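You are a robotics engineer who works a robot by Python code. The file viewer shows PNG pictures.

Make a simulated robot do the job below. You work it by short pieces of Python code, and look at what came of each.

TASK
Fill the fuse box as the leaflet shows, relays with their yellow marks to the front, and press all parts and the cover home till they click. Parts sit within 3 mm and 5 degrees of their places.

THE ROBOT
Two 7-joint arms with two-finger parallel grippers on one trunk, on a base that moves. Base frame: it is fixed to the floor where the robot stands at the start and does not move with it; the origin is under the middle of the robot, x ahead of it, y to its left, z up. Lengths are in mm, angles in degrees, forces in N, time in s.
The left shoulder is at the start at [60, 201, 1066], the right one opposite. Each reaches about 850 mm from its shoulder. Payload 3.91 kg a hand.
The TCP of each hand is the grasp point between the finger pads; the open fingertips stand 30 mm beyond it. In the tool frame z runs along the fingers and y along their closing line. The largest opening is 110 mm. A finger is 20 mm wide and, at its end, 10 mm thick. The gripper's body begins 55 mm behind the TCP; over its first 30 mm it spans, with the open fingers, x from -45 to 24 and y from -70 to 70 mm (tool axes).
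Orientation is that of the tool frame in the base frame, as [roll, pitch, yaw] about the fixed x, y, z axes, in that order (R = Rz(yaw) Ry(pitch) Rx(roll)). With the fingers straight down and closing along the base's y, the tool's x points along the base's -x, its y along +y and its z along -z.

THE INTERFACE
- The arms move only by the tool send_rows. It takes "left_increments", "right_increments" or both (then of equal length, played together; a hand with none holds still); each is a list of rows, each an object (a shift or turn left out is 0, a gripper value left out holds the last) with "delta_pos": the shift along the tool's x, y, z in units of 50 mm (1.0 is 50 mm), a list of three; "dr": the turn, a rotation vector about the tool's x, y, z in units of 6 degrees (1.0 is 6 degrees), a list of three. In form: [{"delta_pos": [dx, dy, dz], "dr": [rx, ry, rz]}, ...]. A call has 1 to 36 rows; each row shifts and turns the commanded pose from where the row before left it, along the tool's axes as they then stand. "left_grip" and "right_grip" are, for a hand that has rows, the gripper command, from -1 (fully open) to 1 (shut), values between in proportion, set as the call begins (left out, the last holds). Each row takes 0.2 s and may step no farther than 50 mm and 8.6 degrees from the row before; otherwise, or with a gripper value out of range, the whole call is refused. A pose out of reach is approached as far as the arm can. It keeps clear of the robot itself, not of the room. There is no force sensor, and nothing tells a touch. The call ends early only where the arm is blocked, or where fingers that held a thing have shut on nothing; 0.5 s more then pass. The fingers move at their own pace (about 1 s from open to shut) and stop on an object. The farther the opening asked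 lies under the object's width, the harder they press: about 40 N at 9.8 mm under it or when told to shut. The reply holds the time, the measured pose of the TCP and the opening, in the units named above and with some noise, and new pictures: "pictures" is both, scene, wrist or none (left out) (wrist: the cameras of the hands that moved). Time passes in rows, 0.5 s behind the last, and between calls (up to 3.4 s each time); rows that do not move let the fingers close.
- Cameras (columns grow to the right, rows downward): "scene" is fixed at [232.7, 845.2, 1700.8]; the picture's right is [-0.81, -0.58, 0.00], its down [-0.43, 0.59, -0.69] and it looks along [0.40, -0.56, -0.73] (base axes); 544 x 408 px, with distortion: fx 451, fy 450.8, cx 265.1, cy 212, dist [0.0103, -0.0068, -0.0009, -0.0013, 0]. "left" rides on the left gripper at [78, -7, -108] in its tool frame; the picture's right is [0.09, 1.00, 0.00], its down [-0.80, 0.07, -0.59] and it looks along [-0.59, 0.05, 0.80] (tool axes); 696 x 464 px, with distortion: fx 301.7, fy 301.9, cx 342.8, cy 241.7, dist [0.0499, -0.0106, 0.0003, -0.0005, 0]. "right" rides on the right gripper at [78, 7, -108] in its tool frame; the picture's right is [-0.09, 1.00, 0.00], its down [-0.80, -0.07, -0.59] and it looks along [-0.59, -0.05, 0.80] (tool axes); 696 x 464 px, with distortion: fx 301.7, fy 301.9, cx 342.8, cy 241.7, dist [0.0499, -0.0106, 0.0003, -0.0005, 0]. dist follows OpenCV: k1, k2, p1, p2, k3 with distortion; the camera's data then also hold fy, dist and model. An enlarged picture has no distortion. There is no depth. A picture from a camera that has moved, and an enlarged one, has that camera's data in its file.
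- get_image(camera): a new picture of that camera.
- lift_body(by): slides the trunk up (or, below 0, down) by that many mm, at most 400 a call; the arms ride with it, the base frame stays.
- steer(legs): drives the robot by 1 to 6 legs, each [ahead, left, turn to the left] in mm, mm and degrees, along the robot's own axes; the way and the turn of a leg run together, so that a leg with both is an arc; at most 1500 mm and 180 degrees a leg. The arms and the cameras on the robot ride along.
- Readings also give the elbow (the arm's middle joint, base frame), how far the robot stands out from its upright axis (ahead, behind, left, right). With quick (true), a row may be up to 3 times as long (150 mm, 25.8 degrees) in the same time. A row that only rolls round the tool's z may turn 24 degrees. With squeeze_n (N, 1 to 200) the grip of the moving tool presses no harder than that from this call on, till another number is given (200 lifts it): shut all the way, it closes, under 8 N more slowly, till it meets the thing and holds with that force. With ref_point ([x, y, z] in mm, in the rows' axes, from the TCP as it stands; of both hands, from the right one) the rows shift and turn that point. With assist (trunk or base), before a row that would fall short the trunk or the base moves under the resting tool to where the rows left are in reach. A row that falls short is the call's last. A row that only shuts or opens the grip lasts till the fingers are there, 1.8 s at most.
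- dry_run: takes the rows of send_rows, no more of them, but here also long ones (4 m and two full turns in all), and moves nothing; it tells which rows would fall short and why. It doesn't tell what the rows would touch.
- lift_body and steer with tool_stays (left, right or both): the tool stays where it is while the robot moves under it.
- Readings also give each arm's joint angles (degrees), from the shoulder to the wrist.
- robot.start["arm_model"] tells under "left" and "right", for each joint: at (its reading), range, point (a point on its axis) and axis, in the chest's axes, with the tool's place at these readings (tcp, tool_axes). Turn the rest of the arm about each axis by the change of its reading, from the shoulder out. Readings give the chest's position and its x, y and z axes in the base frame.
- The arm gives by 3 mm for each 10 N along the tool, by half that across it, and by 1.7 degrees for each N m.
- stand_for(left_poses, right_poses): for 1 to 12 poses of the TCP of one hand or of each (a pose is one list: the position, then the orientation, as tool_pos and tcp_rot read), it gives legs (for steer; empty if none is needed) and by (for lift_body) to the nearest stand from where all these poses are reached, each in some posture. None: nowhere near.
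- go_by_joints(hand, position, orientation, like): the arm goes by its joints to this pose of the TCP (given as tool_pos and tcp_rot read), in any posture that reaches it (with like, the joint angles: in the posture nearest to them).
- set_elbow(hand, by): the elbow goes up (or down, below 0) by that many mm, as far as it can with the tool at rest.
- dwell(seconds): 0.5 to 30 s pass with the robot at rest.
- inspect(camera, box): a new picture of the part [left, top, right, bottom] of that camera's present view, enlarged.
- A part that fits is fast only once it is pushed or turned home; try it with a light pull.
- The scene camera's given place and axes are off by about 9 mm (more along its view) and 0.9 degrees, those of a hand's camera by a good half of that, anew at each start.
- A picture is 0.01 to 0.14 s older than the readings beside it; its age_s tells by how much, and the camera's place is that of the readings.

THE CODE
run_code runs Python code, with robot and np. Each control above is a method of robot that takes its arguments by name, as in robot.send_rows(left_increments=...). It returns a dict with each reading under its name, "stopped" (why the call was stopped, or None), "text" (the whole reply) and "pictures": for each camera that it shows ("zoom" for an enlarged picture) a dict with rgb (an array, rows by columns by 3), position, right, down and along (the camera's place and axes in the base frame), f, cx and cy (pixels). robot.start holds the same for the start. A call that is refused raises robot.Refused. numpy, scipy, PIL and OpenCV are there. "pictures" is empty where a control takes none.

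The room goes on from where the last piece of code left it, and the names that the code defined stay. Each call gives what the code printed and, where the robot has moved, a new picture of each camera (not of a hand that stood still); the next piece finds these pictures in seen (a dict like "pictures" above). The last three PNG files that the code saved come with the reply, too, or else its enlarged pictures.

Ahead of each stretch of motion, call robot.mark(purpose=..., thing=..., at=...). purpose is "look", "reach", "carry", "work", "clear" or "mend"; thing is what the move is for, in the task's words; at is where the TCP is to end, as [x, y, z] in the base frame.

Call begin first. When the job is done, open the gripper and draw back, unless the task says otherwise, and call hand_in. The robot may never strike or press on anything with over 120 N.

Request:
begin()

```text
The code runs in /workdir/runs/start0.
clock: 0.0
left_tool_pos: [429.3, 118.4, 1111.6]
left_tcp_rot: [180.0, 0.0, 180.0]
left_width: 110.0
left_joint angles: [-22.5, 19.1, 2.0, 91.6, -19.3, 78.5, 29.8]
left_elbow: [158.6, 269.5, 1383.3]
right_tool_pos: [404.6, -185.7, 1152.3]
right_tcp_rot: [-179.9, 0.0, 179.9]
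right_width: 110.0
right_joint angles: [-7.8, 9.8, 12.6, 92.2, -21.0, 85.7, 23.3]
right_elbow: [113.9, -308.3, 1380.5]
trunk travel left (down, up): [-510.0, 80.0]
robot x, y, heading: [-2.2, -1.7, 0.1]
stands out: [481.0, 287.0, 342.0, 381.0]
chest position: [1.1, -0.1, 1064.8]
chest axes: [[1.0, 0.0, -0.0015], [0.0, 1.0, 0.0002], [0.0015, -0.0002, 1.0]]
at 0 s; pictures: scene, right, left
```

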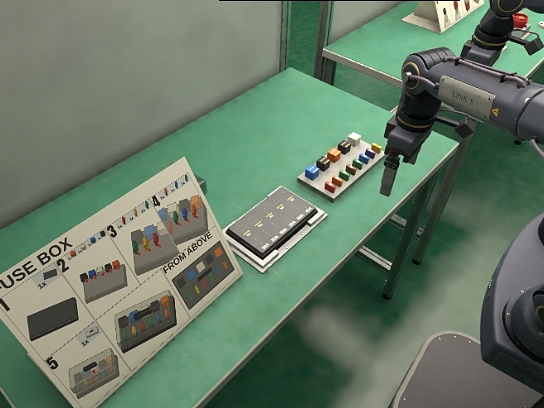

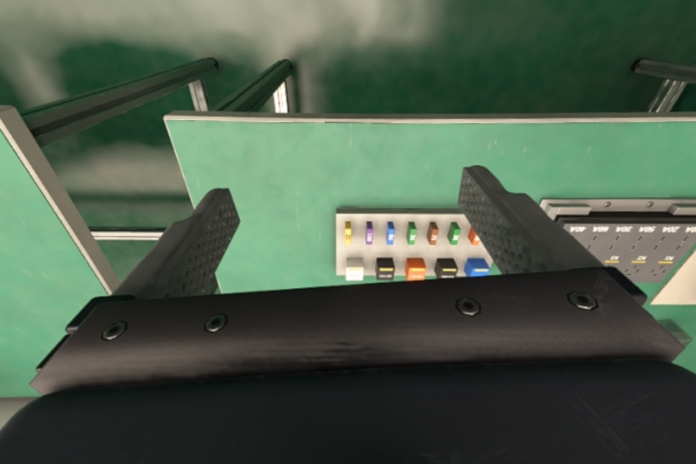

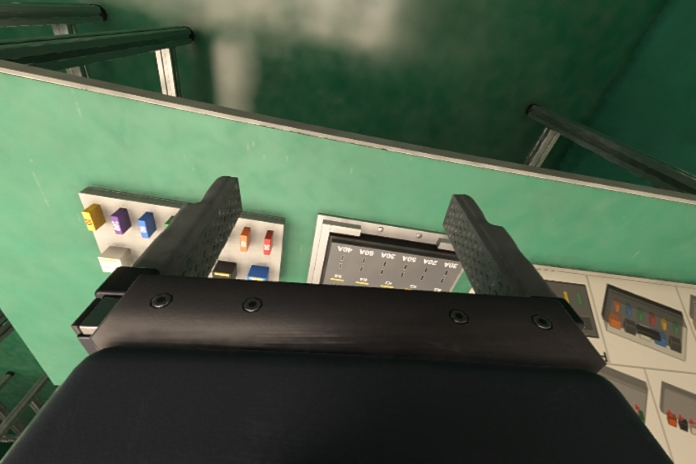

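```python
print(robot.start.keys())
for k,v in robot.start.items():
    if k!='pictures': print(k,v)
from PIL import Image
def save(p,name):
    Image.fromarray(np.asarray(p['rgb'] if isinstance(p,dict) else p).astype(np.uint8)).save(name)
def zoom(cam,box,name=None):
    r=robot.inspect(camera=cam,box=box)
    p=r['pictures']['zoom']
    if name: save(p,name)
    return p
p=zoom('scene',[0,150,260,408],'z1.png')
print({k:v for k,v in p.items() if k!='rgb'},p['rgb'].shape)
p=zoom('scene',[215,170,335,280],'z2.png')
p=zoom('scene',[285,120,395,210],'z3.png')
```

```text
dict_keys(['stopped', 'text', 'clock', 'left_tool_pos', 'left_tcp_rot', 'left_width', 'left_joint angles', 'left_elbow', 'right_tool_pos', 'right_tcp_rot', 'right_width', 'right_joint angles', 'right_elbow', 'trunk travel left (down, up)', 'robot x, y, heading', 'stands out', 'chest position', 'chest axes', 'pictures', 'arm_model'])
stopped None
text clock: 0.0
left_tool_pos: [429.3, 118.4, 1111.6]
left_tcp_rot: [180.0, 0.0, 180.0]
left_width: 110.0
left_joint angles: [-22.5, 19.1, 2.0, 91.6, -19.3, 78.5, 29.8]
left_elbow: [158.6, 269.5, 1383.3]
right_tool_pos: [404.6, -185.7, 1152.3]
right_tcp_rot: [-179.9, 0.0, 179.9]
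right_width: 110.0
right_joint angles: [-7.8, 9.8, 12.6, 92.2, -21.0, 85.7, 23.3]
right_elbow: [113.9, -308.3, 1380.5]
trunk travel left (down, up): [-510.0, 80.0]
robot x, y, heading: [-2.2, -1.7, 0.1]
stands out: [481.0, 287.0, 342.0, 381.0]
chest position: [1.1, -0.1, 1064.8]
chest axes: [[1.0, 0.0, -0.0015], [0.0, 1.0, 0.0002], [0.0015, -0.0002, 1.0]]
clock 0.0
left_tool_pos [429.3, 118.4, 1111.6]
left_tcp_rot [180.0, 0.0, 180.0]
left_width 110.0
left_joint angles [-22.5, 19.1, 2.0, 91.6, -19.3, 78.5, 29.8]
left_elbow [158.6, 269.5, 1383.3]
right_tool_pos [404.6, -185.7, 1152.3]
right_tcp_rot [-179.9, 0.0, 179.9]
right_width 110.0
right_joint angles [-7.8, 9.8, 12.6, 92.2, -21.0, 85.7, 23.3]
right_elbow [113.9, -308.3, 1380.5]
trunk travel left (down, up) [-510.0, 80.0]
robot x, y, heading [-2.2, -1.7, 0.1]
stands out [481.0, 287.0, 342.0, 381.0]
chest position [1.1, -0.1, 1064.8]
chest axes [[1.0, 0.0, -0.0015], [0.0, 1.0, 0.0002], [0.0015, -0.0002, 1.0]]
arm_model {'left': {'at': [-22.48, 19.14, 2.01, 91.62, -19.27, 78.47, 29.84], 'range': [[-129.0, 129.0], [-84.0, 118.0], [-147.0, 147.0], [2.0, 152.0], [-164.0, 164.0], [-115.0, 115.0], [-172.0, 172.0]], 'point': [[58.6, 146.4, -150.9], [58.4, 201.6, 0.3], [88.9, 222.5, 94.7], [160.3, 271.3, 314.9], [245.2, 222.7, 295.2], [425.6, 119.2, 253.2], [425.8, 119.2, 183.2]], 'axis': [[-0.0014, 0.3431, 0.9393], [0.3828, 0.868, -0.3164], [-0.3016, -0.2063, -0.9309], [0.4131, 0.8516, -0.3226], [-0.8504, 0.4875, 0.1979], [0.4975, 0.8675, 0.0009], [-0.0023, 0.0002, 1.0]], 'slides': [False, False, False, False, False, False, False], 'tcp': [426.1, 119.2, 48.2], 'tool_axes': [[-1.0, 0.0, -0.0023], [0.0, 1.0, -0.0002], [0.0023, -0.0002, -1.0]]}, 'right': {'at': [-7.76, 9.85, 12.56, 92.2, -20.95, 85.7, 23.3], 'range': [[-129.0, 129.0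], [-84.0, 118.0], [-147.0, 147.0], [2.0, 152.0], [-164.0, 164.0], [-115.0, 115.0], [-172.0, 172.0]], 'point': [[58.6, -146.1, -150.8], [58.4, -201.2, 0.3], [75.4, -233.3, 95.0], [115.2, -308.0, 316.0], [206.7, -268.7, 308.7], [401.1, -185.2, 293.3], [401.2, -185.2, 223.3]], 'axis': [[0.0014, 0.3427, -0.9394], [-0.1356, 0.9308, 0.3394], [0.1681, -0.316, 0.9338], [-0.3448, 0.8686, 0.356], [0.9164, 0.3936, -0.0728], [-0.3947, 0.9188, -0.0008], [0.0023, 0.0002, -1.0]], 'slides': [False, False, False, False, False, False, False], 'tcp': [401.6, -185.2, 88.3], 'tool_axes': [[-1.0, 0.0009, -0.0023], [0.0009, 1.0, 0.0002], [0.0023, 0.0002, -1.0]]}}
{'position': array([ 232.7,  845.2, 1700.8]), 'right': array([-0.8114, -0.5844,  0.    ]), 'down': array([-0.4257,  0.591 , -0.6852]), 'along': array([ 0.4005, -0.556 , -0.7283]), 'f': 716.1, 'cx': 445.6, 'cy': 98.3, 'age_s': 0.097} (410, 544, 3)
at 0 s; pictures: z1.png, z2.png, z3.png
```

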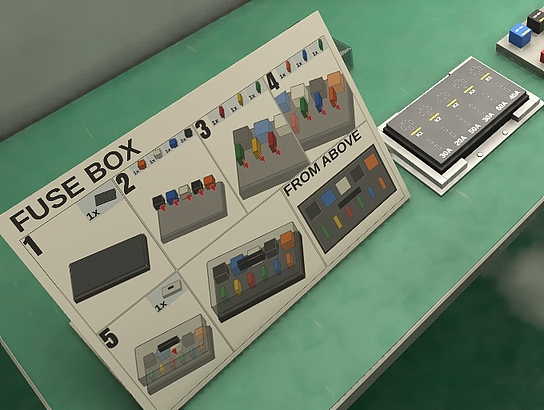

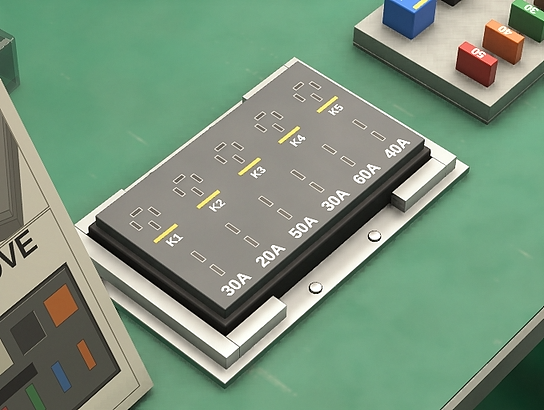

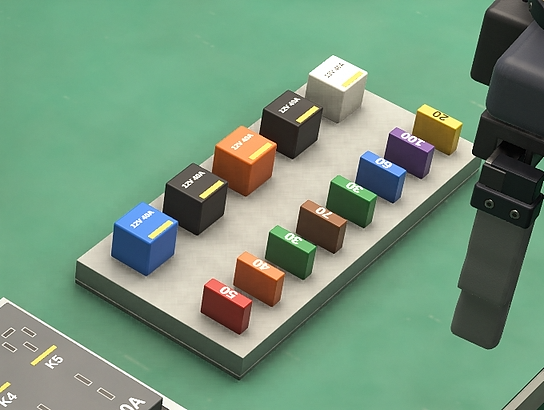

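```python
p=zoom('scene',[50,225,140,305],'z1.png')
p=zoom('scene',[105,165,215,275],'z2.png')
p=zoom('scene',[155,225,250,315],'z3.png')
```

```text
at 0 s; pictures: z1.png, z2.png, z3.png
```

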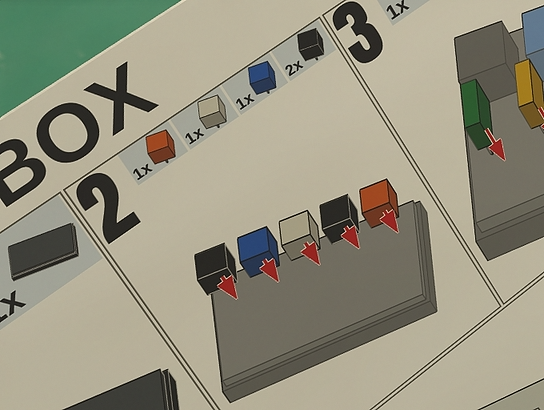

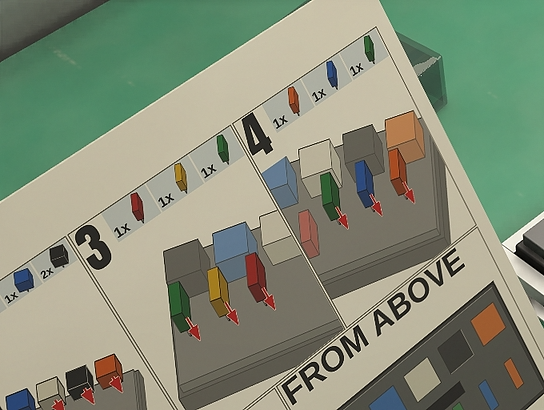

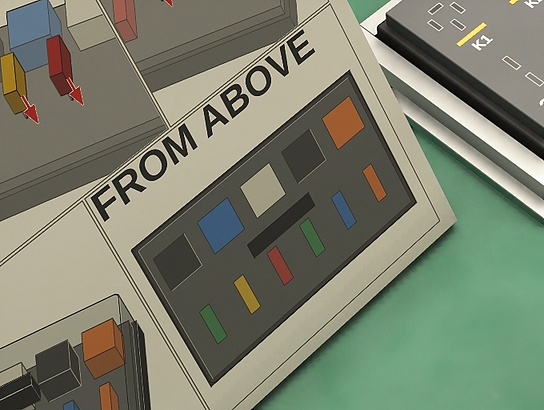

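```python
p=zoom('scene',[105,280,190,355],'z1.png')
p=zoom('scene',[40,315,135,405],'z2.png')
p=zoom('scene',[165,145,245,215],'z3.png')
```

```text
at 0 s; pictures: z1.png, z2.png, z3.png
```

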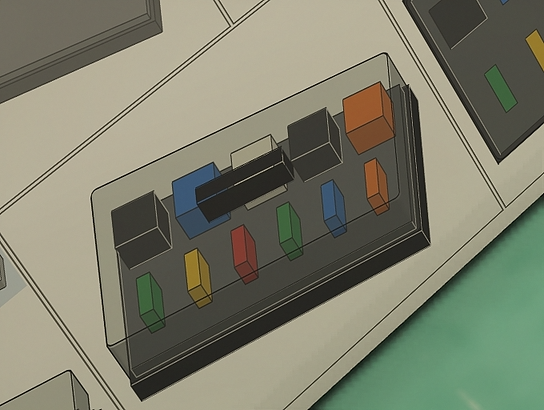

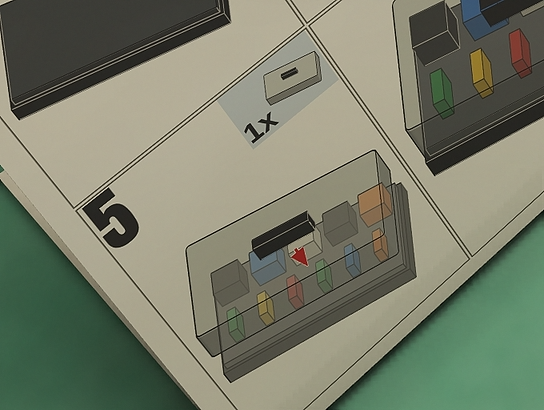

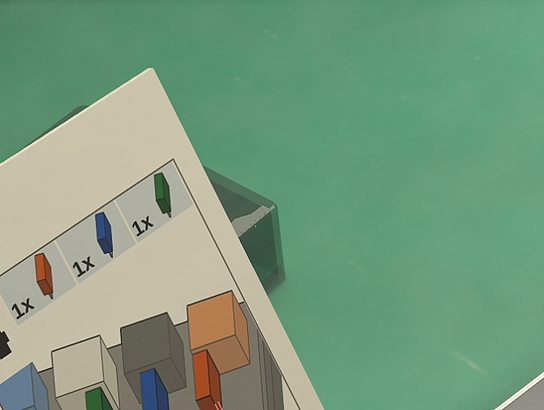

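```python
Z={}
Z['r_tray']=zoom('right',[325,190,505,310],'z1.png')
Z['r_box']=zoom('right',[530,180,696,300],'z2.png')
Z['l_box']=zoom('left',[300,195,480,315],'z3.png')
for k,p in Z.items(): print(k,{a:b for a,b in p.items() if a!='rgb'},p['rgb'].shape)
for k,p in robot.start['pictures'].items(): print(k,{a:b for a,b in p.items() if a!='rgb'},p['rgb'].shape)
```

```text
r_tray {'position': array([ 326.6, -179. , 1260.9]), 'right': array([ 9.040e-02,  9.959e-01, -8.000e-04]), 'down': array([ 0.802 , -0.0724,  0.5929]), 'along': array([ 0.5905, -0.0542, -0.8053]), 'f': 1159.9, 'cx': 74.2, 'cy': 198.1, 'age_s': 0.043} (460, 696, 3)
r_box {'position': array([ 326.6, -179. , 1260.9]), 'right': array([ 9.040e-02,  9.959e-01, -8.000e-04]), 'down': array([ 0.802 , -0.0724,  0.5929]), 'along': array([ 0.5905, -0.0542, -0.8053]), 'f': 1177.7, 'cx': -671.1, 'cy': 236.6, 'age_s': 0.043} (460, 696, 3)
l_box {'position': array([ 351.1,  111.5, 1221.7]), 'right': array([-8.750e-02,  9.961e-01,  8.000e-04]), 'down': array([0.8012, 0.0699, 0.5943]), 'along': array([ 0.5919,  0.0527, -0.8043]), 'f': 1160.7, 'cx': 168.6, 'cy': 178.9, 'age_s': 0.024} (460, 696, 3)
scene {'position': array([ 232.7,  845.2, 1700.8]), 'right': array([-0.8114, -0.5844,  0.    ]), 'down': array([-0.4257,  0.591 , -0.6852]), 'along': array([ 0.4005, -0.556 , -0.7283]), 'f': 451.0, 'cx': 265.1, 'cy': 212.0, 'fy': 450.8, 'dist': array([ 0.0103, -0.0068, -0.0009, -0.0013,  0.    ]), 'model': 'radial', 'age_s': 0.097} (408, 544, 3)
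right {'position': array([ 326.6, -179. , 1260.9]), 'right': array([ 9.040e-02,  9.959e-01, -8.000e-04]), 'down': array([ 0.802 , -0.0724,  0.5929]), 'along': array([ 0.5905, -0.0542, -0.8053]), 'f': 301.7, 'cx': 342.8, 'cy': 241.7, 'fy': 301.9, 'dist': array([ 0.0499, -0.0106,  0.0003, -0.0005,  0.    ]), 'model': 'radial', 'age_s': 0.043} (464, 696, 3)
left {'position': array([ 351.1,  111.5, 1221.7]), 'right': array([-8.750e-02,  9.961e-01,  8.000e-04]), 'down': array([0.8012, 0.0699, 0.5943]), 'along': array([ 0.5919,  0.0527, -0.8043]), 'f': 301.7, 'cx': 342.8, 'cy': 241.7, 'fy': 301.9, 'dist': array([ 0.0499, -0.0106,  0.0003, -0.0005,  0.    ]), 'model': 'radial', 'age_s': 0.024} (464, 696, 3)
at 0 s; pictures: z1.png, z2.png, z3.png
```

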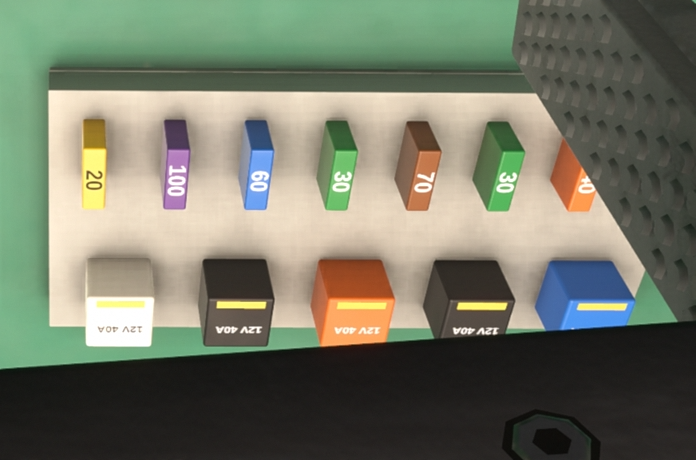

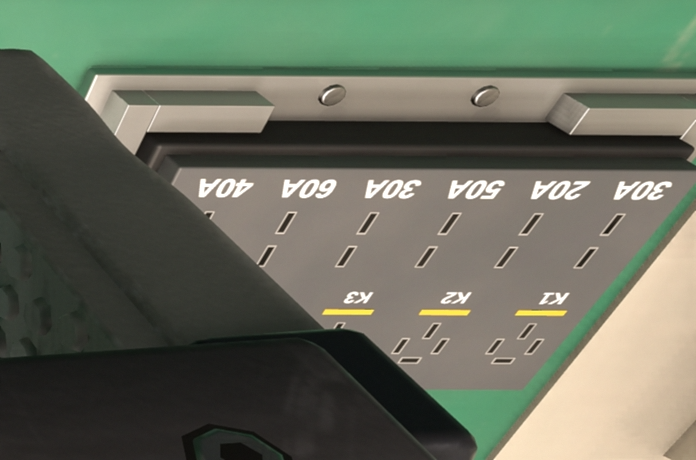

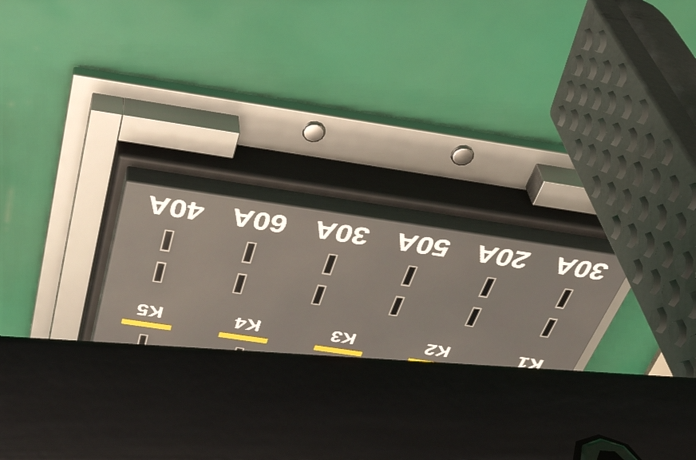

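```python
import cv2
from scipy.spatial.transform import Rotation as Rot
from scipy.optimize import least_squares
np.set_printoptions(precision=2,suppress=True,linewidth=160)
def camR(p): return np.array([p['right'],p['down'],p['along']],float).T
def ray(p,uv):
    if 'dist' in p:
        K=np.array([[p['f'],0,p['cx']],[0,p.get('fy',p['f']),p['cy']],[0,0,1]])
        x=cv2.undistortPoints(np.array([[uv]],float),K,np.array(p['dist'],float))[0,0]
    else: x=[(uv[0]-p['cx'])/p['f'],(uv[1]-p['cy'])/p['f']]
    d=camR(p)@np.array([x[0],x[1],1.]); return np.array(p['position'],float),d/np.linalg.norm(d)
def proj(p,X):
    X=np.atleast_2d(X); c=(X-p['position'])@camR(p)
    if 'dist' in p:
        K=np.array([[p['f'],0,p['cx']],[0,p.get('fy',p['f']),p['cy']],[0,0,1]])
        return cv2.projectPoints(c.astype(float),np.zeros(3),np.zeros(3),K,np.array(p['dist'],float))[0][:,0]
    return np.stack([p['f']*c[:,0]/c[:,2]+p['cx'],p['f']*c[:,1]/c[:,2]+p['cy']],1)
def tri(*obs):
    A=np.zeros((3,3));b=np.zeros(3);rs=[ray(p,uv) for p,uv in obs]
    for o,d in rs:
        M=np.eye(3)-np.outer(d,d);A+=M;b+=M@o
    X=np.linalg.solve(A,b)
    return X,np.array([np.linalg.norm(np.cross(X-o,d)) for o,d in rs])
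def onz(p,uv,z):
    o,d=ray(p,uv);return o+d*(z-o[2])/d[2]
Z['s_box']=zoom('scene',[215,170,335,280])
Z['s_tray']=zoom('scene',[285,120,395,210])
s,r,l=Z['s_box'],Z['r_box'],Z['l_box']
for n,a,b,c in [('f1 front',(217,270),(612,224),(565,298)),('f1 back',(198,257),(586,258),(549,327)),('f5 front',(348,161),(286,223),(248,253)),('f5 back',(329,150),(266,256),(238,283)),('K3',(249,166),(348,312),(338,351)),('screwL',(316,287),(486,96),(462,155))]:
    print(n,tri((s,a),(r,b),(l,c)),tri((r,b),(l,c)))
s,r=Z['s_tray'],Z['r_tray']
for n,a,b in [('white mark',(350,78),(120,304)),('blue mark',(160,229),(602,306)),('20',(438,114),(94,180)),('30b',(291,243),(499,181))]:
    print(n,tri((s,a),(r,b)))
Z['l_tray']=zoom('left',[70,175,300,310],'z1.png')
Z['l_leaf']=zoom('left',[500,230,696,464],'z2.png')
```

```text
f1 front (array([642.72, 299.57, 879.55]), array([6.82, 3.57, 6.13])) (array([635.03, 288.05, 893.41]), array([0.53, 0.53]))
f1 back (array([658.93, 297.85, 879.7 ]), array([6.99, 3.91, 6.06])) (array([650.65, 286.24, 893.71]), array([0.13, 0.13]))
f5 front (array([628.49, 170.99, 880.67]), array([8.7 , 3.68, 6.3 ])) (array([625.39, 165.52, 890.87]), array([0.57, 0.57]))
f5 back (array([644.65, 169.36, 880.3 ]), array([8.77, 4.02, 6.21])) (array([640.9 , 163.68, 890.88]), array([0.23, 0.23]))
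K3 (array([678.51, 214.27, 880.65]), array([7.52, 3.67, 5.47])) (array([673.46, 207.78, 890.95]), array([0.01, 0.01]))
screwL (array([597.51, 253.65, 849.69]), array([7.54, 3.48, 6.76])) (array([592.18, 244.06, 863.93]), array([1.16, 1.16]))
white mark (array([ 646.34, -187.41,  887.63]), array([9.09, 9.09]))
blue mark (array([666.77,  14.48, 889.13]), array([7.22, 7.22]))
20 (array([ 586.29, -193.91,  880.88]), array([8.87, 8.87]))
30b (array([603.84, -32.67, 877.75]), array([8.63, 8.63]))
at 0 s; pictures: z1.png, z2.png
```

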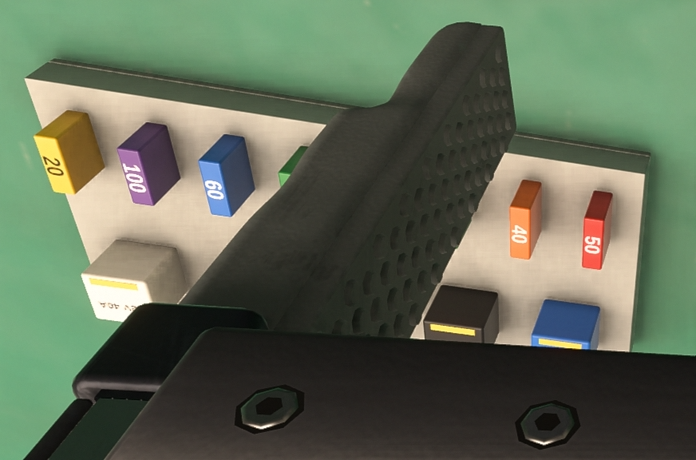

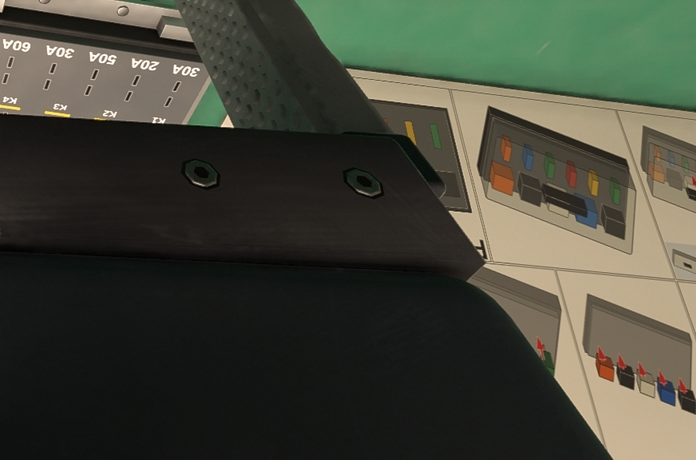

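```python
def rect(p,z,x0,x1,y0,y1,s=4,yaw=0,org=(0,0)):
    # picture: up = +x, left = +y
    xs=np.arange(x1,x0,-1/s);ys=np.arange(y1,y0,-1/s)
    Y,X=np.meshgrid(ys,xs);c,sn=np.cos(np.radians(yaw)),np.sin(np.radians(yaw))
    P=np.stack([org[0]+c*X-sn*Y,org[1]+sn*X+c*Y,np.full_like(X,z)],-1).reshape(-1,3)
    uv=proj(p,P).reshape(X.shape+(2,)).astype(np.float32)
    return cv2.remap(np.asarray(p['rgb']).astype(np.uint8),uv[...,0],uv[...,1],cv2.INTER_CUBIC)
S=robot.start['pictures']['scene'];R0=robot.start['pictures']['right'];L0=robot.start['pictures']['left']
print(tri((Z['r_box'],(95,74)),(Z['l_box'],(73,74))),'plate corner top')
print(tri((Z['r_box'],(92,66)),(Z['l_box'],(77,65))),'plate corner bottom')
print(tri((Z['r_tray'],(49,90)),(Z['l_tray'],(25,78))),'tray corner top')
print(tri((Z['r_tray'],(50,68)),(Z['l_tray'],(52,59))),'tray corner bottom')
print(tri((Z['r_tray'],(94,180)),(Z['l_tray'],(52,166))),'20')
print(tri((Z['r_tray'],(259,181)),(Z['l_tray'],(213,189))),'60')
print(tri((Z['r_tray'],(120,304)),(Z['l_tray'],(114,284))),'white mark')
print(tri((Z['r_tray'],(482,306)),(Z['l_tray'],(452,331))),'black mark')
print(tri((Z['r_tray'],(602,306)),(Z['l_tray'],(561,344))),'blue mark')
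for uv in [(165,118),(400,123),(690,120)]: print('edge r',onz(R0,uv,855))
for uv in [(5,70),(350,146),(690,198)]: print('edge l',onz(L0,uv,855))
# scene: offsets
for n,uv,X in [('f1',(217,270),(635,288,892)),('K3',(249,166),(673.5,207.8,892))]: print(n,onz(Z['s_box'],uv,892)-X)
for n,uv in [('leaflet low right',(243,275)),('table corner',(459,143)),('table back corner',(290,68)),('edge',(200,408)),('cover low corner',(207,194))]: print(n,onz(S,uv,855))
save(rect(S,855,400,1150,-450,900,s=0.8),'z1.png')
Z['s_box2']=zoom('scene',[228,182,318,262])
save(rect(Z['s_box2'],892,580,770,100,360,s=4),'z2.png')
Z['s_base']=zoom('scene',[300,150,544,408],'z3.png')
```

```text
(array([573.47,  96.35, 856.73]), array([1.41, 1.41])) plate corner top
(array([572.61,  97.47, 851.8 ]), array([1.31, 1.31])) plate corner bottom
(array([ 567.08, -211.21,  860.26]), array([1.1, 1.1])) tray corner top
(array([ 566.86, -211.09,  842.98]), array([1.05, 1.05])) tray corner bottom
(array([ 595.19, -195.68,  884.34]), array([0.55, 0.55])) 20
(array([ 600.12, -130.38,  886.16]), array([0.44, 0.44])) 60
(array([ 657.19, -189.66,  888.38]), array([0.24, 0.24])) white mark
(array([667.43, -37.58, 894.01]), array([0.09, 0.09])) black mark
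(array([671.33,  12.5 , 894.39]), array([0.12, 0.12])) blue mark
edge r [ 411.03 -412.22  855.  ]
edge r [ 442.03 -115.83  855.  ]
edge r [475.98 240.39 855.  ]
edge l [ 432.75 -228.88  855.  ]
edge l [475.7 131.6 855. ]
edge l [510.06 583.86 855.  ]
f1 [-5.19 25.06  0.  ]
K3 [-8.63 21.67  0.  ]
leaflet low right [623.48 388.68 855.  ]
table corner [ 391.1  -371.87  855.  ]
table back corner [1047.97 -443.5   855.  ]
edge [506.69 667.76 855.  ]
cover low corner [862.47 236.65 855.  ]
at 0 s; pictures: z1.png, z2.png, z3.png
```

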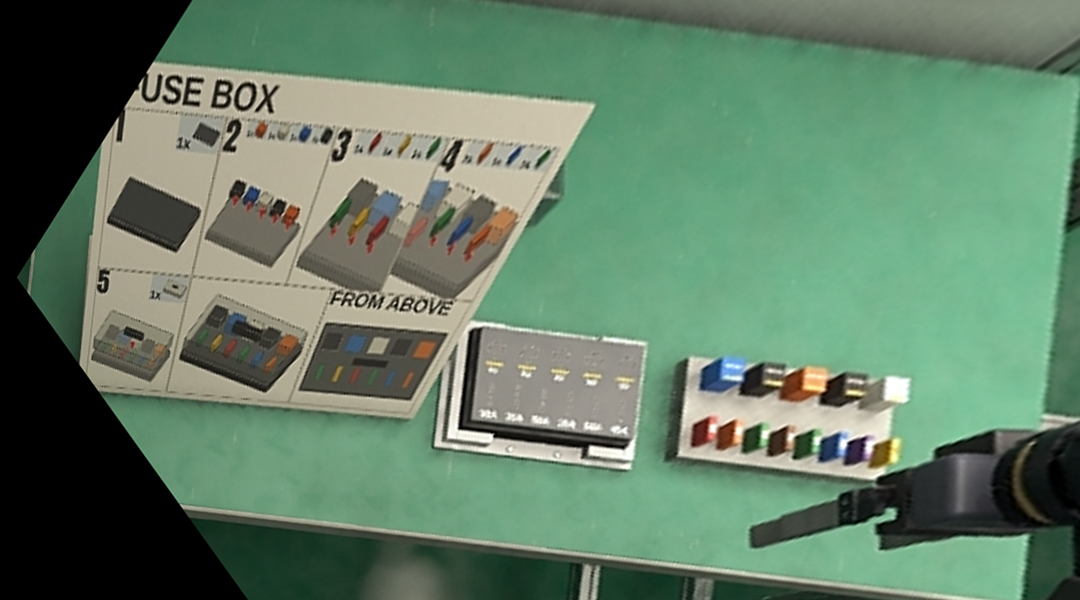

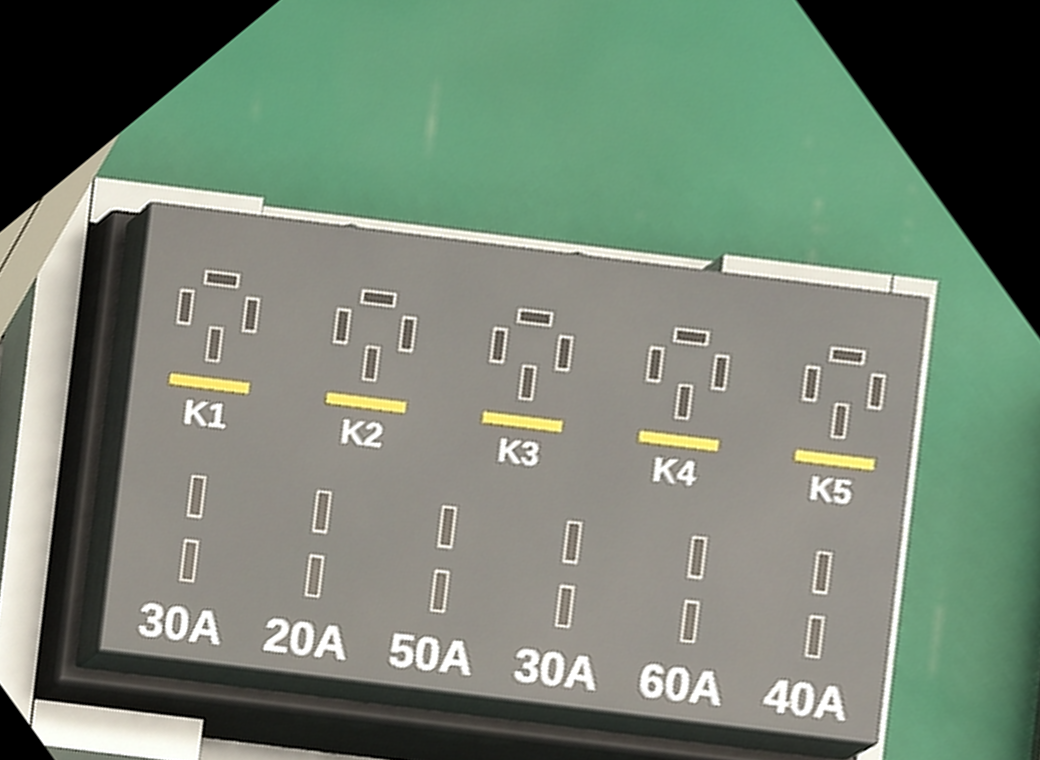

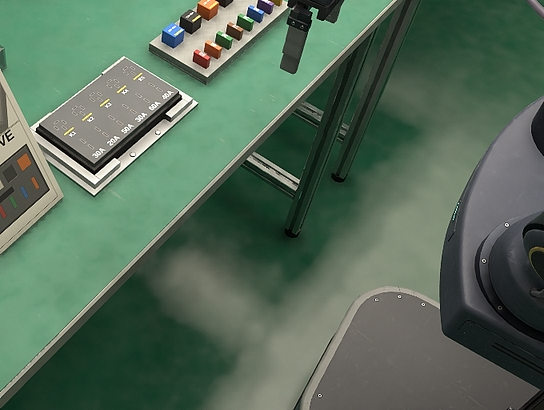

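```python
b=Z['s_base']
print('leg foot',onz(b,(293,236),0),onz(b,(338,180),0))
print('leg foot r',onz(R0,(287,66),0),onz(R0,(212,63),0),'l',onz(L0,(187,35),0))
for z in (200,250,300,350):
    print(z,[onz(b,uv,z)[:2] for uv in [(365,291),(390,286),(440,298),(345,315),(298,405)]])
for z in (850,900,950):
    print('chest',z,[onz(b,uv,z)[:2] for uv in [(441,330),(443,240),(470,170),(510,110)]])
o,d=ray(S,(185,157))
for z in (1000,1030,1060,1090,1120): print('leaf top',o+d*(z-o[2])/d[2])
Z['s_cov']=zoom('scene',[165,145,245,215])
c=Z['s_cov']
print('cover low',onz(c,(285,281),847))
for z in (890,900,910): print(onz(c,(277,204),z),onz(c,(84,104),z))
print('leaf low',onz(S,(243,275),847))
poses=[[657,-190,905,180,0,-96],[705,280,935,180,0,-96],[595,-196,900,180,0,174],[643,287,930,180,0,174]]
print(robot.stand_for(left_poses=poses))
print(robot.stand_for(left_poses=poses+[[940,310,935,180,0,-96]]))
print(robot.stand_for(right_poses=poses+[[940,310,935,180,0,-96]]))
```

```text
leg foot [ 426.52 -343.59    0.  ] [ 402.06 -597.59    0.  ]
leg foot r [ 453.05 -392.45    0.  ] [ 423.26 -655.77    0.  ] l [ 455.78 -390.47    0.  ]
200 [array([ 205.88, -165.28]), array([ 163.82, -211.17]), array([  60.52, -248.43]), array([220.01, -82.5 ]), array([220.72, 161.2 ])]
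250 [array([ 206.78, -131.61]), array([ 166.11, -175.97]), array([  66.25, -211.99]), array([220.43, -51.59]), array([221.12, 183.99])]
300 [array([207.67, -97.95]), array([ 168.41, -140.78]), array([  71.99, -175.56]), array([220.86, -20.69]), array([221.52, 206.78])]
350 [array([208.56, -64.29]), array([ 170.7 , -105.59]), array([  77.72, -139.12]), array([221.28,  10.22]), array([221.92, 229.56])]
chest 850 [array([120.18, 268.14]), array([159.44, 135.81]), array([165.05,  -9.07]), array([ 148.68, -169.99])]
chest 900 [array([126.79, 302.05]), array([163.74, 177.5 ]), array([169.02,  41.13]), array([ 153.62, -110.33])]
chest 950 [array([133.4 , 335.97]), array([168.05, 219.19]), array([173.  ,  91.34]), array([158.55, -50.67])]
leaf top [ 880.71  275.32 1000.  ]
leaf top [ 852.97  299.72 1030.  ]
leaf top [ 825.23  324.11 1060.  ]
leaf top [ 797.49  348.51 1090.  ]
leaf top [ 769.75  372.91 1120.  ]
cover low [870.14 227.71 847.  ]
[873.6  223.09 890.  ] [992.68 223.62 890.  ]
[865.69 230.76 900.  ] [983.31 231.28 900.  ]
[857.79 238.44 910.  ] [973.93 238.95 910.  ]
leaf low [627.18 384.36 847.  ]
{'stopped': None, 'text': 'legs: [[150.0, -75.0, 0.0], [0.0, 0.0, -15.0]]\nby: 0.0', 'legs': [[150.0, -75.0, 0.0], [0.0, 0.0, -15.0]], 'by': 0.0, 'pictures': {}}
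{'stopped': None, 'text': 'legs: [[375.0, 0.0, 0.0], [0.0, 0.0, -15.0]]\nby: -200.0', 'legs': [[375.0, 0.0, 0.0], [0.0, 0.0, -15.0]], 'by': -200.0, 'pictures': {}}
{'stopped': None, 'text': 'legs: [[450.0, 375.0, 0.0]]\nby: -200.0', 'legs': [[450.0, 375.0, 0.0]], 'by': -200.0, 'pictures': {}}
at 0 s; pictures: scene, 020_zoom.png
```

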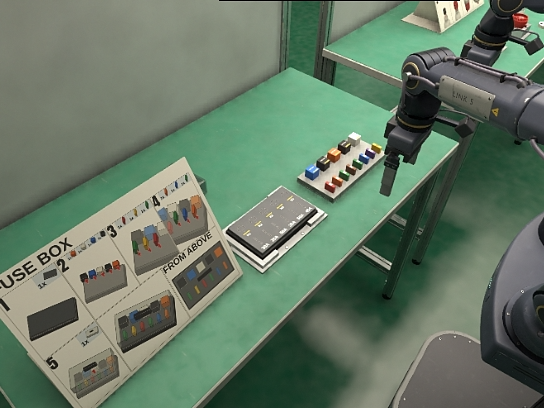

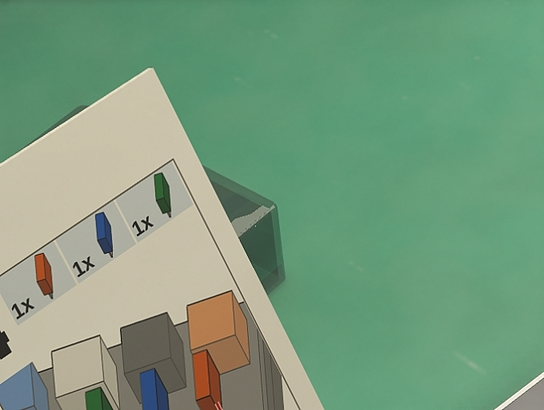

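```python
AM=robot.start['arm_model']
def fk(q,side='left'):
    m=AM[side];T=np.eye(4);pts=[]
    for i in range(7):
        a=np.array(m['axis'][i]);p=np.array(m['point'][i])
        pts.append(T[:3,:3]@p+T[:3,3])
        Rm=Rot.from_rotvec(a/np.linalg.norm(a)*np.radians(q[i]-m['at'][i])).as_matrix()
        D=np.eye(4);D[:3,:3]=Rm;D[:3,3]=p-Rm@p;T=T@D
    return T[:3,:3]@np.array(m['tcp'])+T[:3,3],T[:3,:3]@np.array(m['tool_axes']).T,np.array(pts)
q0=np.array(AM['left']['at'])
for e in (2,10,20,30,40,60,90,120,150):
    q=q0.copy();q[3]=e;_,_,pts=fk(q);print(e,np.linalg.norm(pts[5]-pts[1]))
def Rdown(yaw): return Rot.from_euler('xyz',[180,0,yaw],degrees=True).as_matrix()
def ik(P,Rm,base,q,zc=1065):
    Rb=Rot.from_euler('z',base[2],degrees=True).as_matrix();o=np.array([base[0],base[1],zc])
    Pl=Rb.T@(np.array(P)-o);Rl=Rb.T@Rm
    rg=np.array(AM['left']['range'])
    def f(x):
        p,Rr,_=fk(x);return np.r_[p-Pl,300*Rot.from_matrix(Rr@Rl.T).as_rotvec(),0.01*(x-q)[:6]]
    s=least_squares(f,q,bounds=(rg[:,0],rg[:,1]));return s.x,np.linalg.norm(s.fun[:6]),Rb@fk(s.x)[2][3]+o
for base in [(230,-30,-6),(215,-40,-15)]:
    print(base)
    for P in poses+[[612,30,900,180,0,174],[930,310,925,180,0,-96]]:
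        print(P,*ik(P[:3],Rdown(P[5]),base,q0))
for i in range(4):
    r=robot.get_image(camera='left');print(r.keys() if i==0 else '',r['pictures']['left']['position'],r['pictures']['left']['along']*100)
print(r['text'])
```

```text
2 649.8283718368313
10 647.4585329627565
20 640.070464429431
30 627.8193697915473
40 610.7989852382535
60 563.0071744010792
90 459.9405215114226
120 325.7485842518774
150 170.08343376409707
(230, -30, -6)
[657, -190, 905, 180, 0, -96] [-35.09  59.9    6.57  79.89 -25.56  56.42 146.34] 0.0009304700996750373 [ 536.31   40.22 1282.54]
[705, 280, 935, 180, 0, -96] [  6.51  26.34 -14.57  99.81 -16.65  49.11  81.1 ] 0.0011888680255764488 [ 469.44  268.07 1344.19]
[595, -196, 900, 180, 0, 174] [-38.94  57.35   8.88  89.56 -27.85  51.72  65.65] 0.0009641410161319268 [ 517.87   36.43 1298.27]
[643, 287, 930, 180, 0, 174] [  6.05  18.86 -18.   112.36 -18.75  43.33  -9.75] 0.0016535982357121445 [ 429.35  272.95 1361.92]
[612, 30, 900, 180, 0, 174] [-19.08  34.33   0.05 118.37 -31.35  38.52  45.77] 0.001954548895962788 [ 491.76  182.6  1349.09]
[930, 310, 925, 180, 0, -96] [ 15.84  68.97  -2.27  19.1  -17.14  86.3   73.74] 0.013123216263225296 [ 623.66  254.49 1150.13]
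(215, -40, -15)
[657, -190, 905, 180, 0, -96] [-27.15  53.3    3.95  87.21 -25.93  52.98 147.02] 0.0008343746901082516 [ 543.98   32.01 1297.81]
[705, 280, 935, 180, 0, -96] [ 14.3   21.97 -20.36 101.16 -12.67  47.9   74.1 ] 0.0013632586037215253 [ 476.97  240.2  1349.15]
[595, -196, 900, 180, 0, 174] [-31.36  51.2    6.2   96.44 -28.48  48.53  66.82] 0.001094069444788963 [ 525.92   27.31 1311.6 ]
[643, 287, 930, 180, 0, 174] [ 13.39  14.66 -24.69 113.17 -14.86  42.29 -17.66] 0.0017946656709308991 [ 437.37  244.5  1365.75]
[612, 30, 900, 180, 0, 174] [-12.21  27.99  -5.06 122.98 -30.74  36.01  42.83] 0.0021693626405543754 [ 491.23  168.03 1357.37]
[930, 310, 925, 180, 0, -96] [ 26.44  61.91  -3.99  26.1  -14.26  82.7   71.64] 0.008598151925207565 [ 627.73  243.75 1169.64]
dict_keys(['stopped', 'text', 'taken', 'pictures']) [ 351.1  111.5 1221.7] [ 59.19   5.27 -80.43]
 [ 351.1  111.5 1221.7] [ 59.19   5.27 -80.43]
 [ 351.1  111.5 1221.7] [ 59.19   5.27 -80.43]
 [ 351.1  111.5 1221.7] [ 59.19   5.27 -80.43]
taken
at 0 s; pictures: none, as the robot has not moved
```

```python
robot.mark(purpose='reach',thing='black relay',at=[670,-14,1112])
r=robot.steer(legs=[[228,-16,-12]])
print(r['text'])
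last=r
```

```text
clock: 2.1
left_tool_pos: [669.5, -13.6, 1110.6]
left_tcp_rot: [180.0, -0.3, 167.9]
left_width: 110.0
left_joint angles: [-22.5, 19.2, 2.0, 91.6, -19.2, 78.5, 29.8]
left_elbow: [441.1, 191.0, 1377.5]
right_tool_pos: [582.2, -306.5, 1151.4]
right_tcp_rot: [179.9, -0.1, 167.9]
right_width: 110.0
right_joint angles: [-7.7, 9.9, 12.5, 92.1, -20.9, 85.8, 23.2]
right_elbow: [274.5, -364.1, 1380.6]
trunk travel left (down, up): [-510.0, 80.0]
robot x, y, heading: [224.3, -40.2, -12.1]
stands out: [481.0, 287.0, 342.0, 381.0]
chest position: [225.7, -40.5, 1064.4]
chest axes: [[0.9781, -0.2082, -0.0019], [0.2082, 0.9781, 0.0002], [0.0018, -0.0006, 1.0]]
at 2 s; pictures: scene, right, left
```

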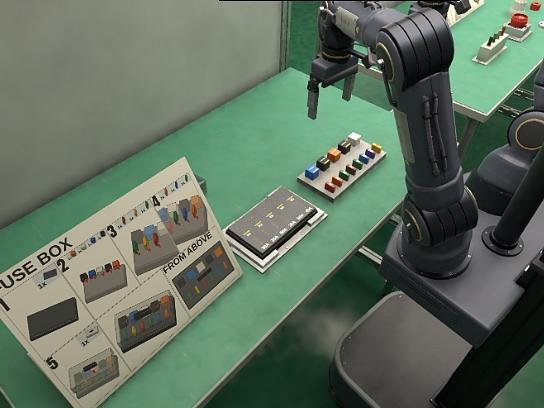

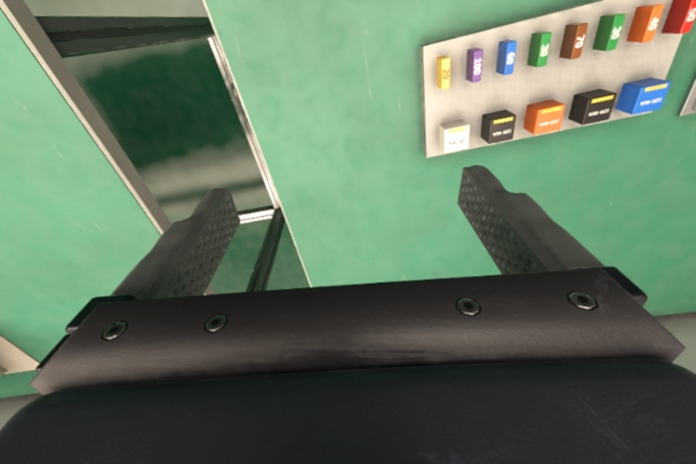

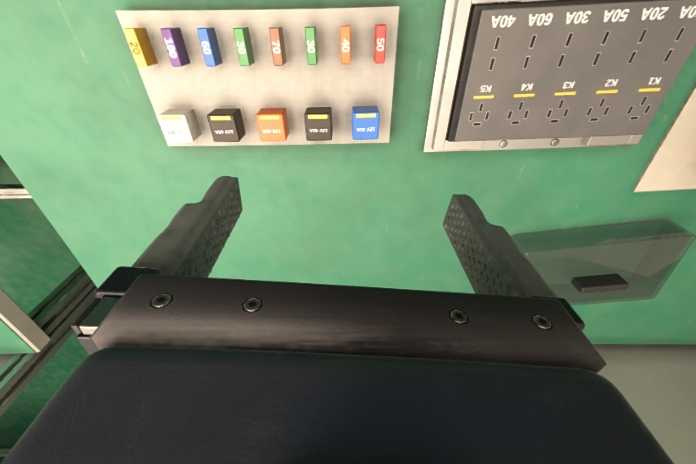

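```python
import time
def toolpose(r,side='left'):
    return np.array(r[side+'_tool_pos'],float),Rot.from_euler('xyz',r[side+'_tcp_rot'],degrees=True).as_matrix()
def mosaic(cam,box,k=4):
    W,H=(544,408) if cam=='scene' else (696,464)
    w,h=W/k,H/k
    nx=max(1,int(np.ceil((box[2]-box[0]-w)/(w*0.88)))+1);ny=max(1,int(np.ceil((box[3]-box[1]-h)/(h*0.88)))+1)
    ts=[]
    for y in np.linspace(box[1],max(box[1],box[3]-h),ny):
        for x in np.linspace(box[0],max(box[0],box[2]-w),nx):
            x=min(x,W-w);y=min(y,H-h)
            ts.append(zoom(cam,[int(x),int(y),int(x+w),int(y+h)]))
    f=(451 if cam=='scene' else 301.7)*k
    lo=np.min([[-t['cx']/t['f'],-t['cy']/t['f']] for t in ts],0);hi=np.max([[(t['rgb'].shape[1]-t['cx'])/t['f'],(t['rgb'].shape[0]-t['cy'])/t['f']] for t in ts],0)
    c=-lo*f;sz=np.ceil((hi-lo)*f).astype(int);out=np.zeros((sz[1],sz[0],3),np.uint8)
    for t in ts:
        s=f/t['f'];M=np.array([[s,0,c[0]-s*t['cx']],[0,s,c[1]-s*t['cy']]])
        im=cv2.warpAffine(np.asarray(t['rgb']).astype(np.uint8),M,tuple(int(v) for v in sz),flags=cv2.INTER_CUBIC,borderMode=cv2.BORDER_REPLICATE)
        m=np.zeros(t['rgb'].shape[:2],np.uint8);m[2:-2,2:-2]=1
        m=cv2.warpAffine(m,M,tuple(int(v) for v in sz),flags=cv2.INTER_NEAREST)>0
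        out[m]=im[m]
    p={k_:ts[0][k_] for k_ in('position','right','down','along')};p.update(rgb=out,f=f,cx=c[0],cy=c[1],cam=cam)
    return p
t=time.time()
V={}
V['L1']=mosaic('left',[100,0,696,320],3);V['L1']['tool']=toolpose(last)
print(time.time()-t,V['L1']['rgb'].shape)
V['R1']=mosaic('right',[410,0,696,170],3)
V['S0']=mosaic('scene',[215,125,395,280],6)
print(time.time()-t)
save(V['L1'],'z1.png');save(V['S0'],'z2.png')
save(rect(V['L1'],890,-70,70,-110,110,s=6,yaw=-6,org=(672,207)),'z3.png')
np.set_printoptions(precision=4);print({k:v for k,v in V['L1'].items() if k!='rgb'});np.set_printoptions(precision=2)
```

```text
12.658479690551758 (943, 1757, 3)
29.12778329849243
{'position': array([ 591.6,   -3.6, 1220.5]), 'right': array([0.1214, 0.9926, 0.0004]), 'down': array([ 0.7997, -0.0981,  0.5923]), 'along': array([ 0.588 , -0.0716, -0.8057]), 'f': 905.0999999999999, 'cx': np.float64(720.9964929859718), 'cy': np.float64(708.6564175201569), 'cam': 'left', 'tool': (array([ 669.5,  -13.6, 1110.6]), array([[-0.9778,  0.2096, -0.0051],
       [ 0.2096,  0.9778,  0.0011],
       [ 0.0052,  0.    , -1.    ]]))}
at 2 s; pictures: z1.png, z2.png, z3.png
```

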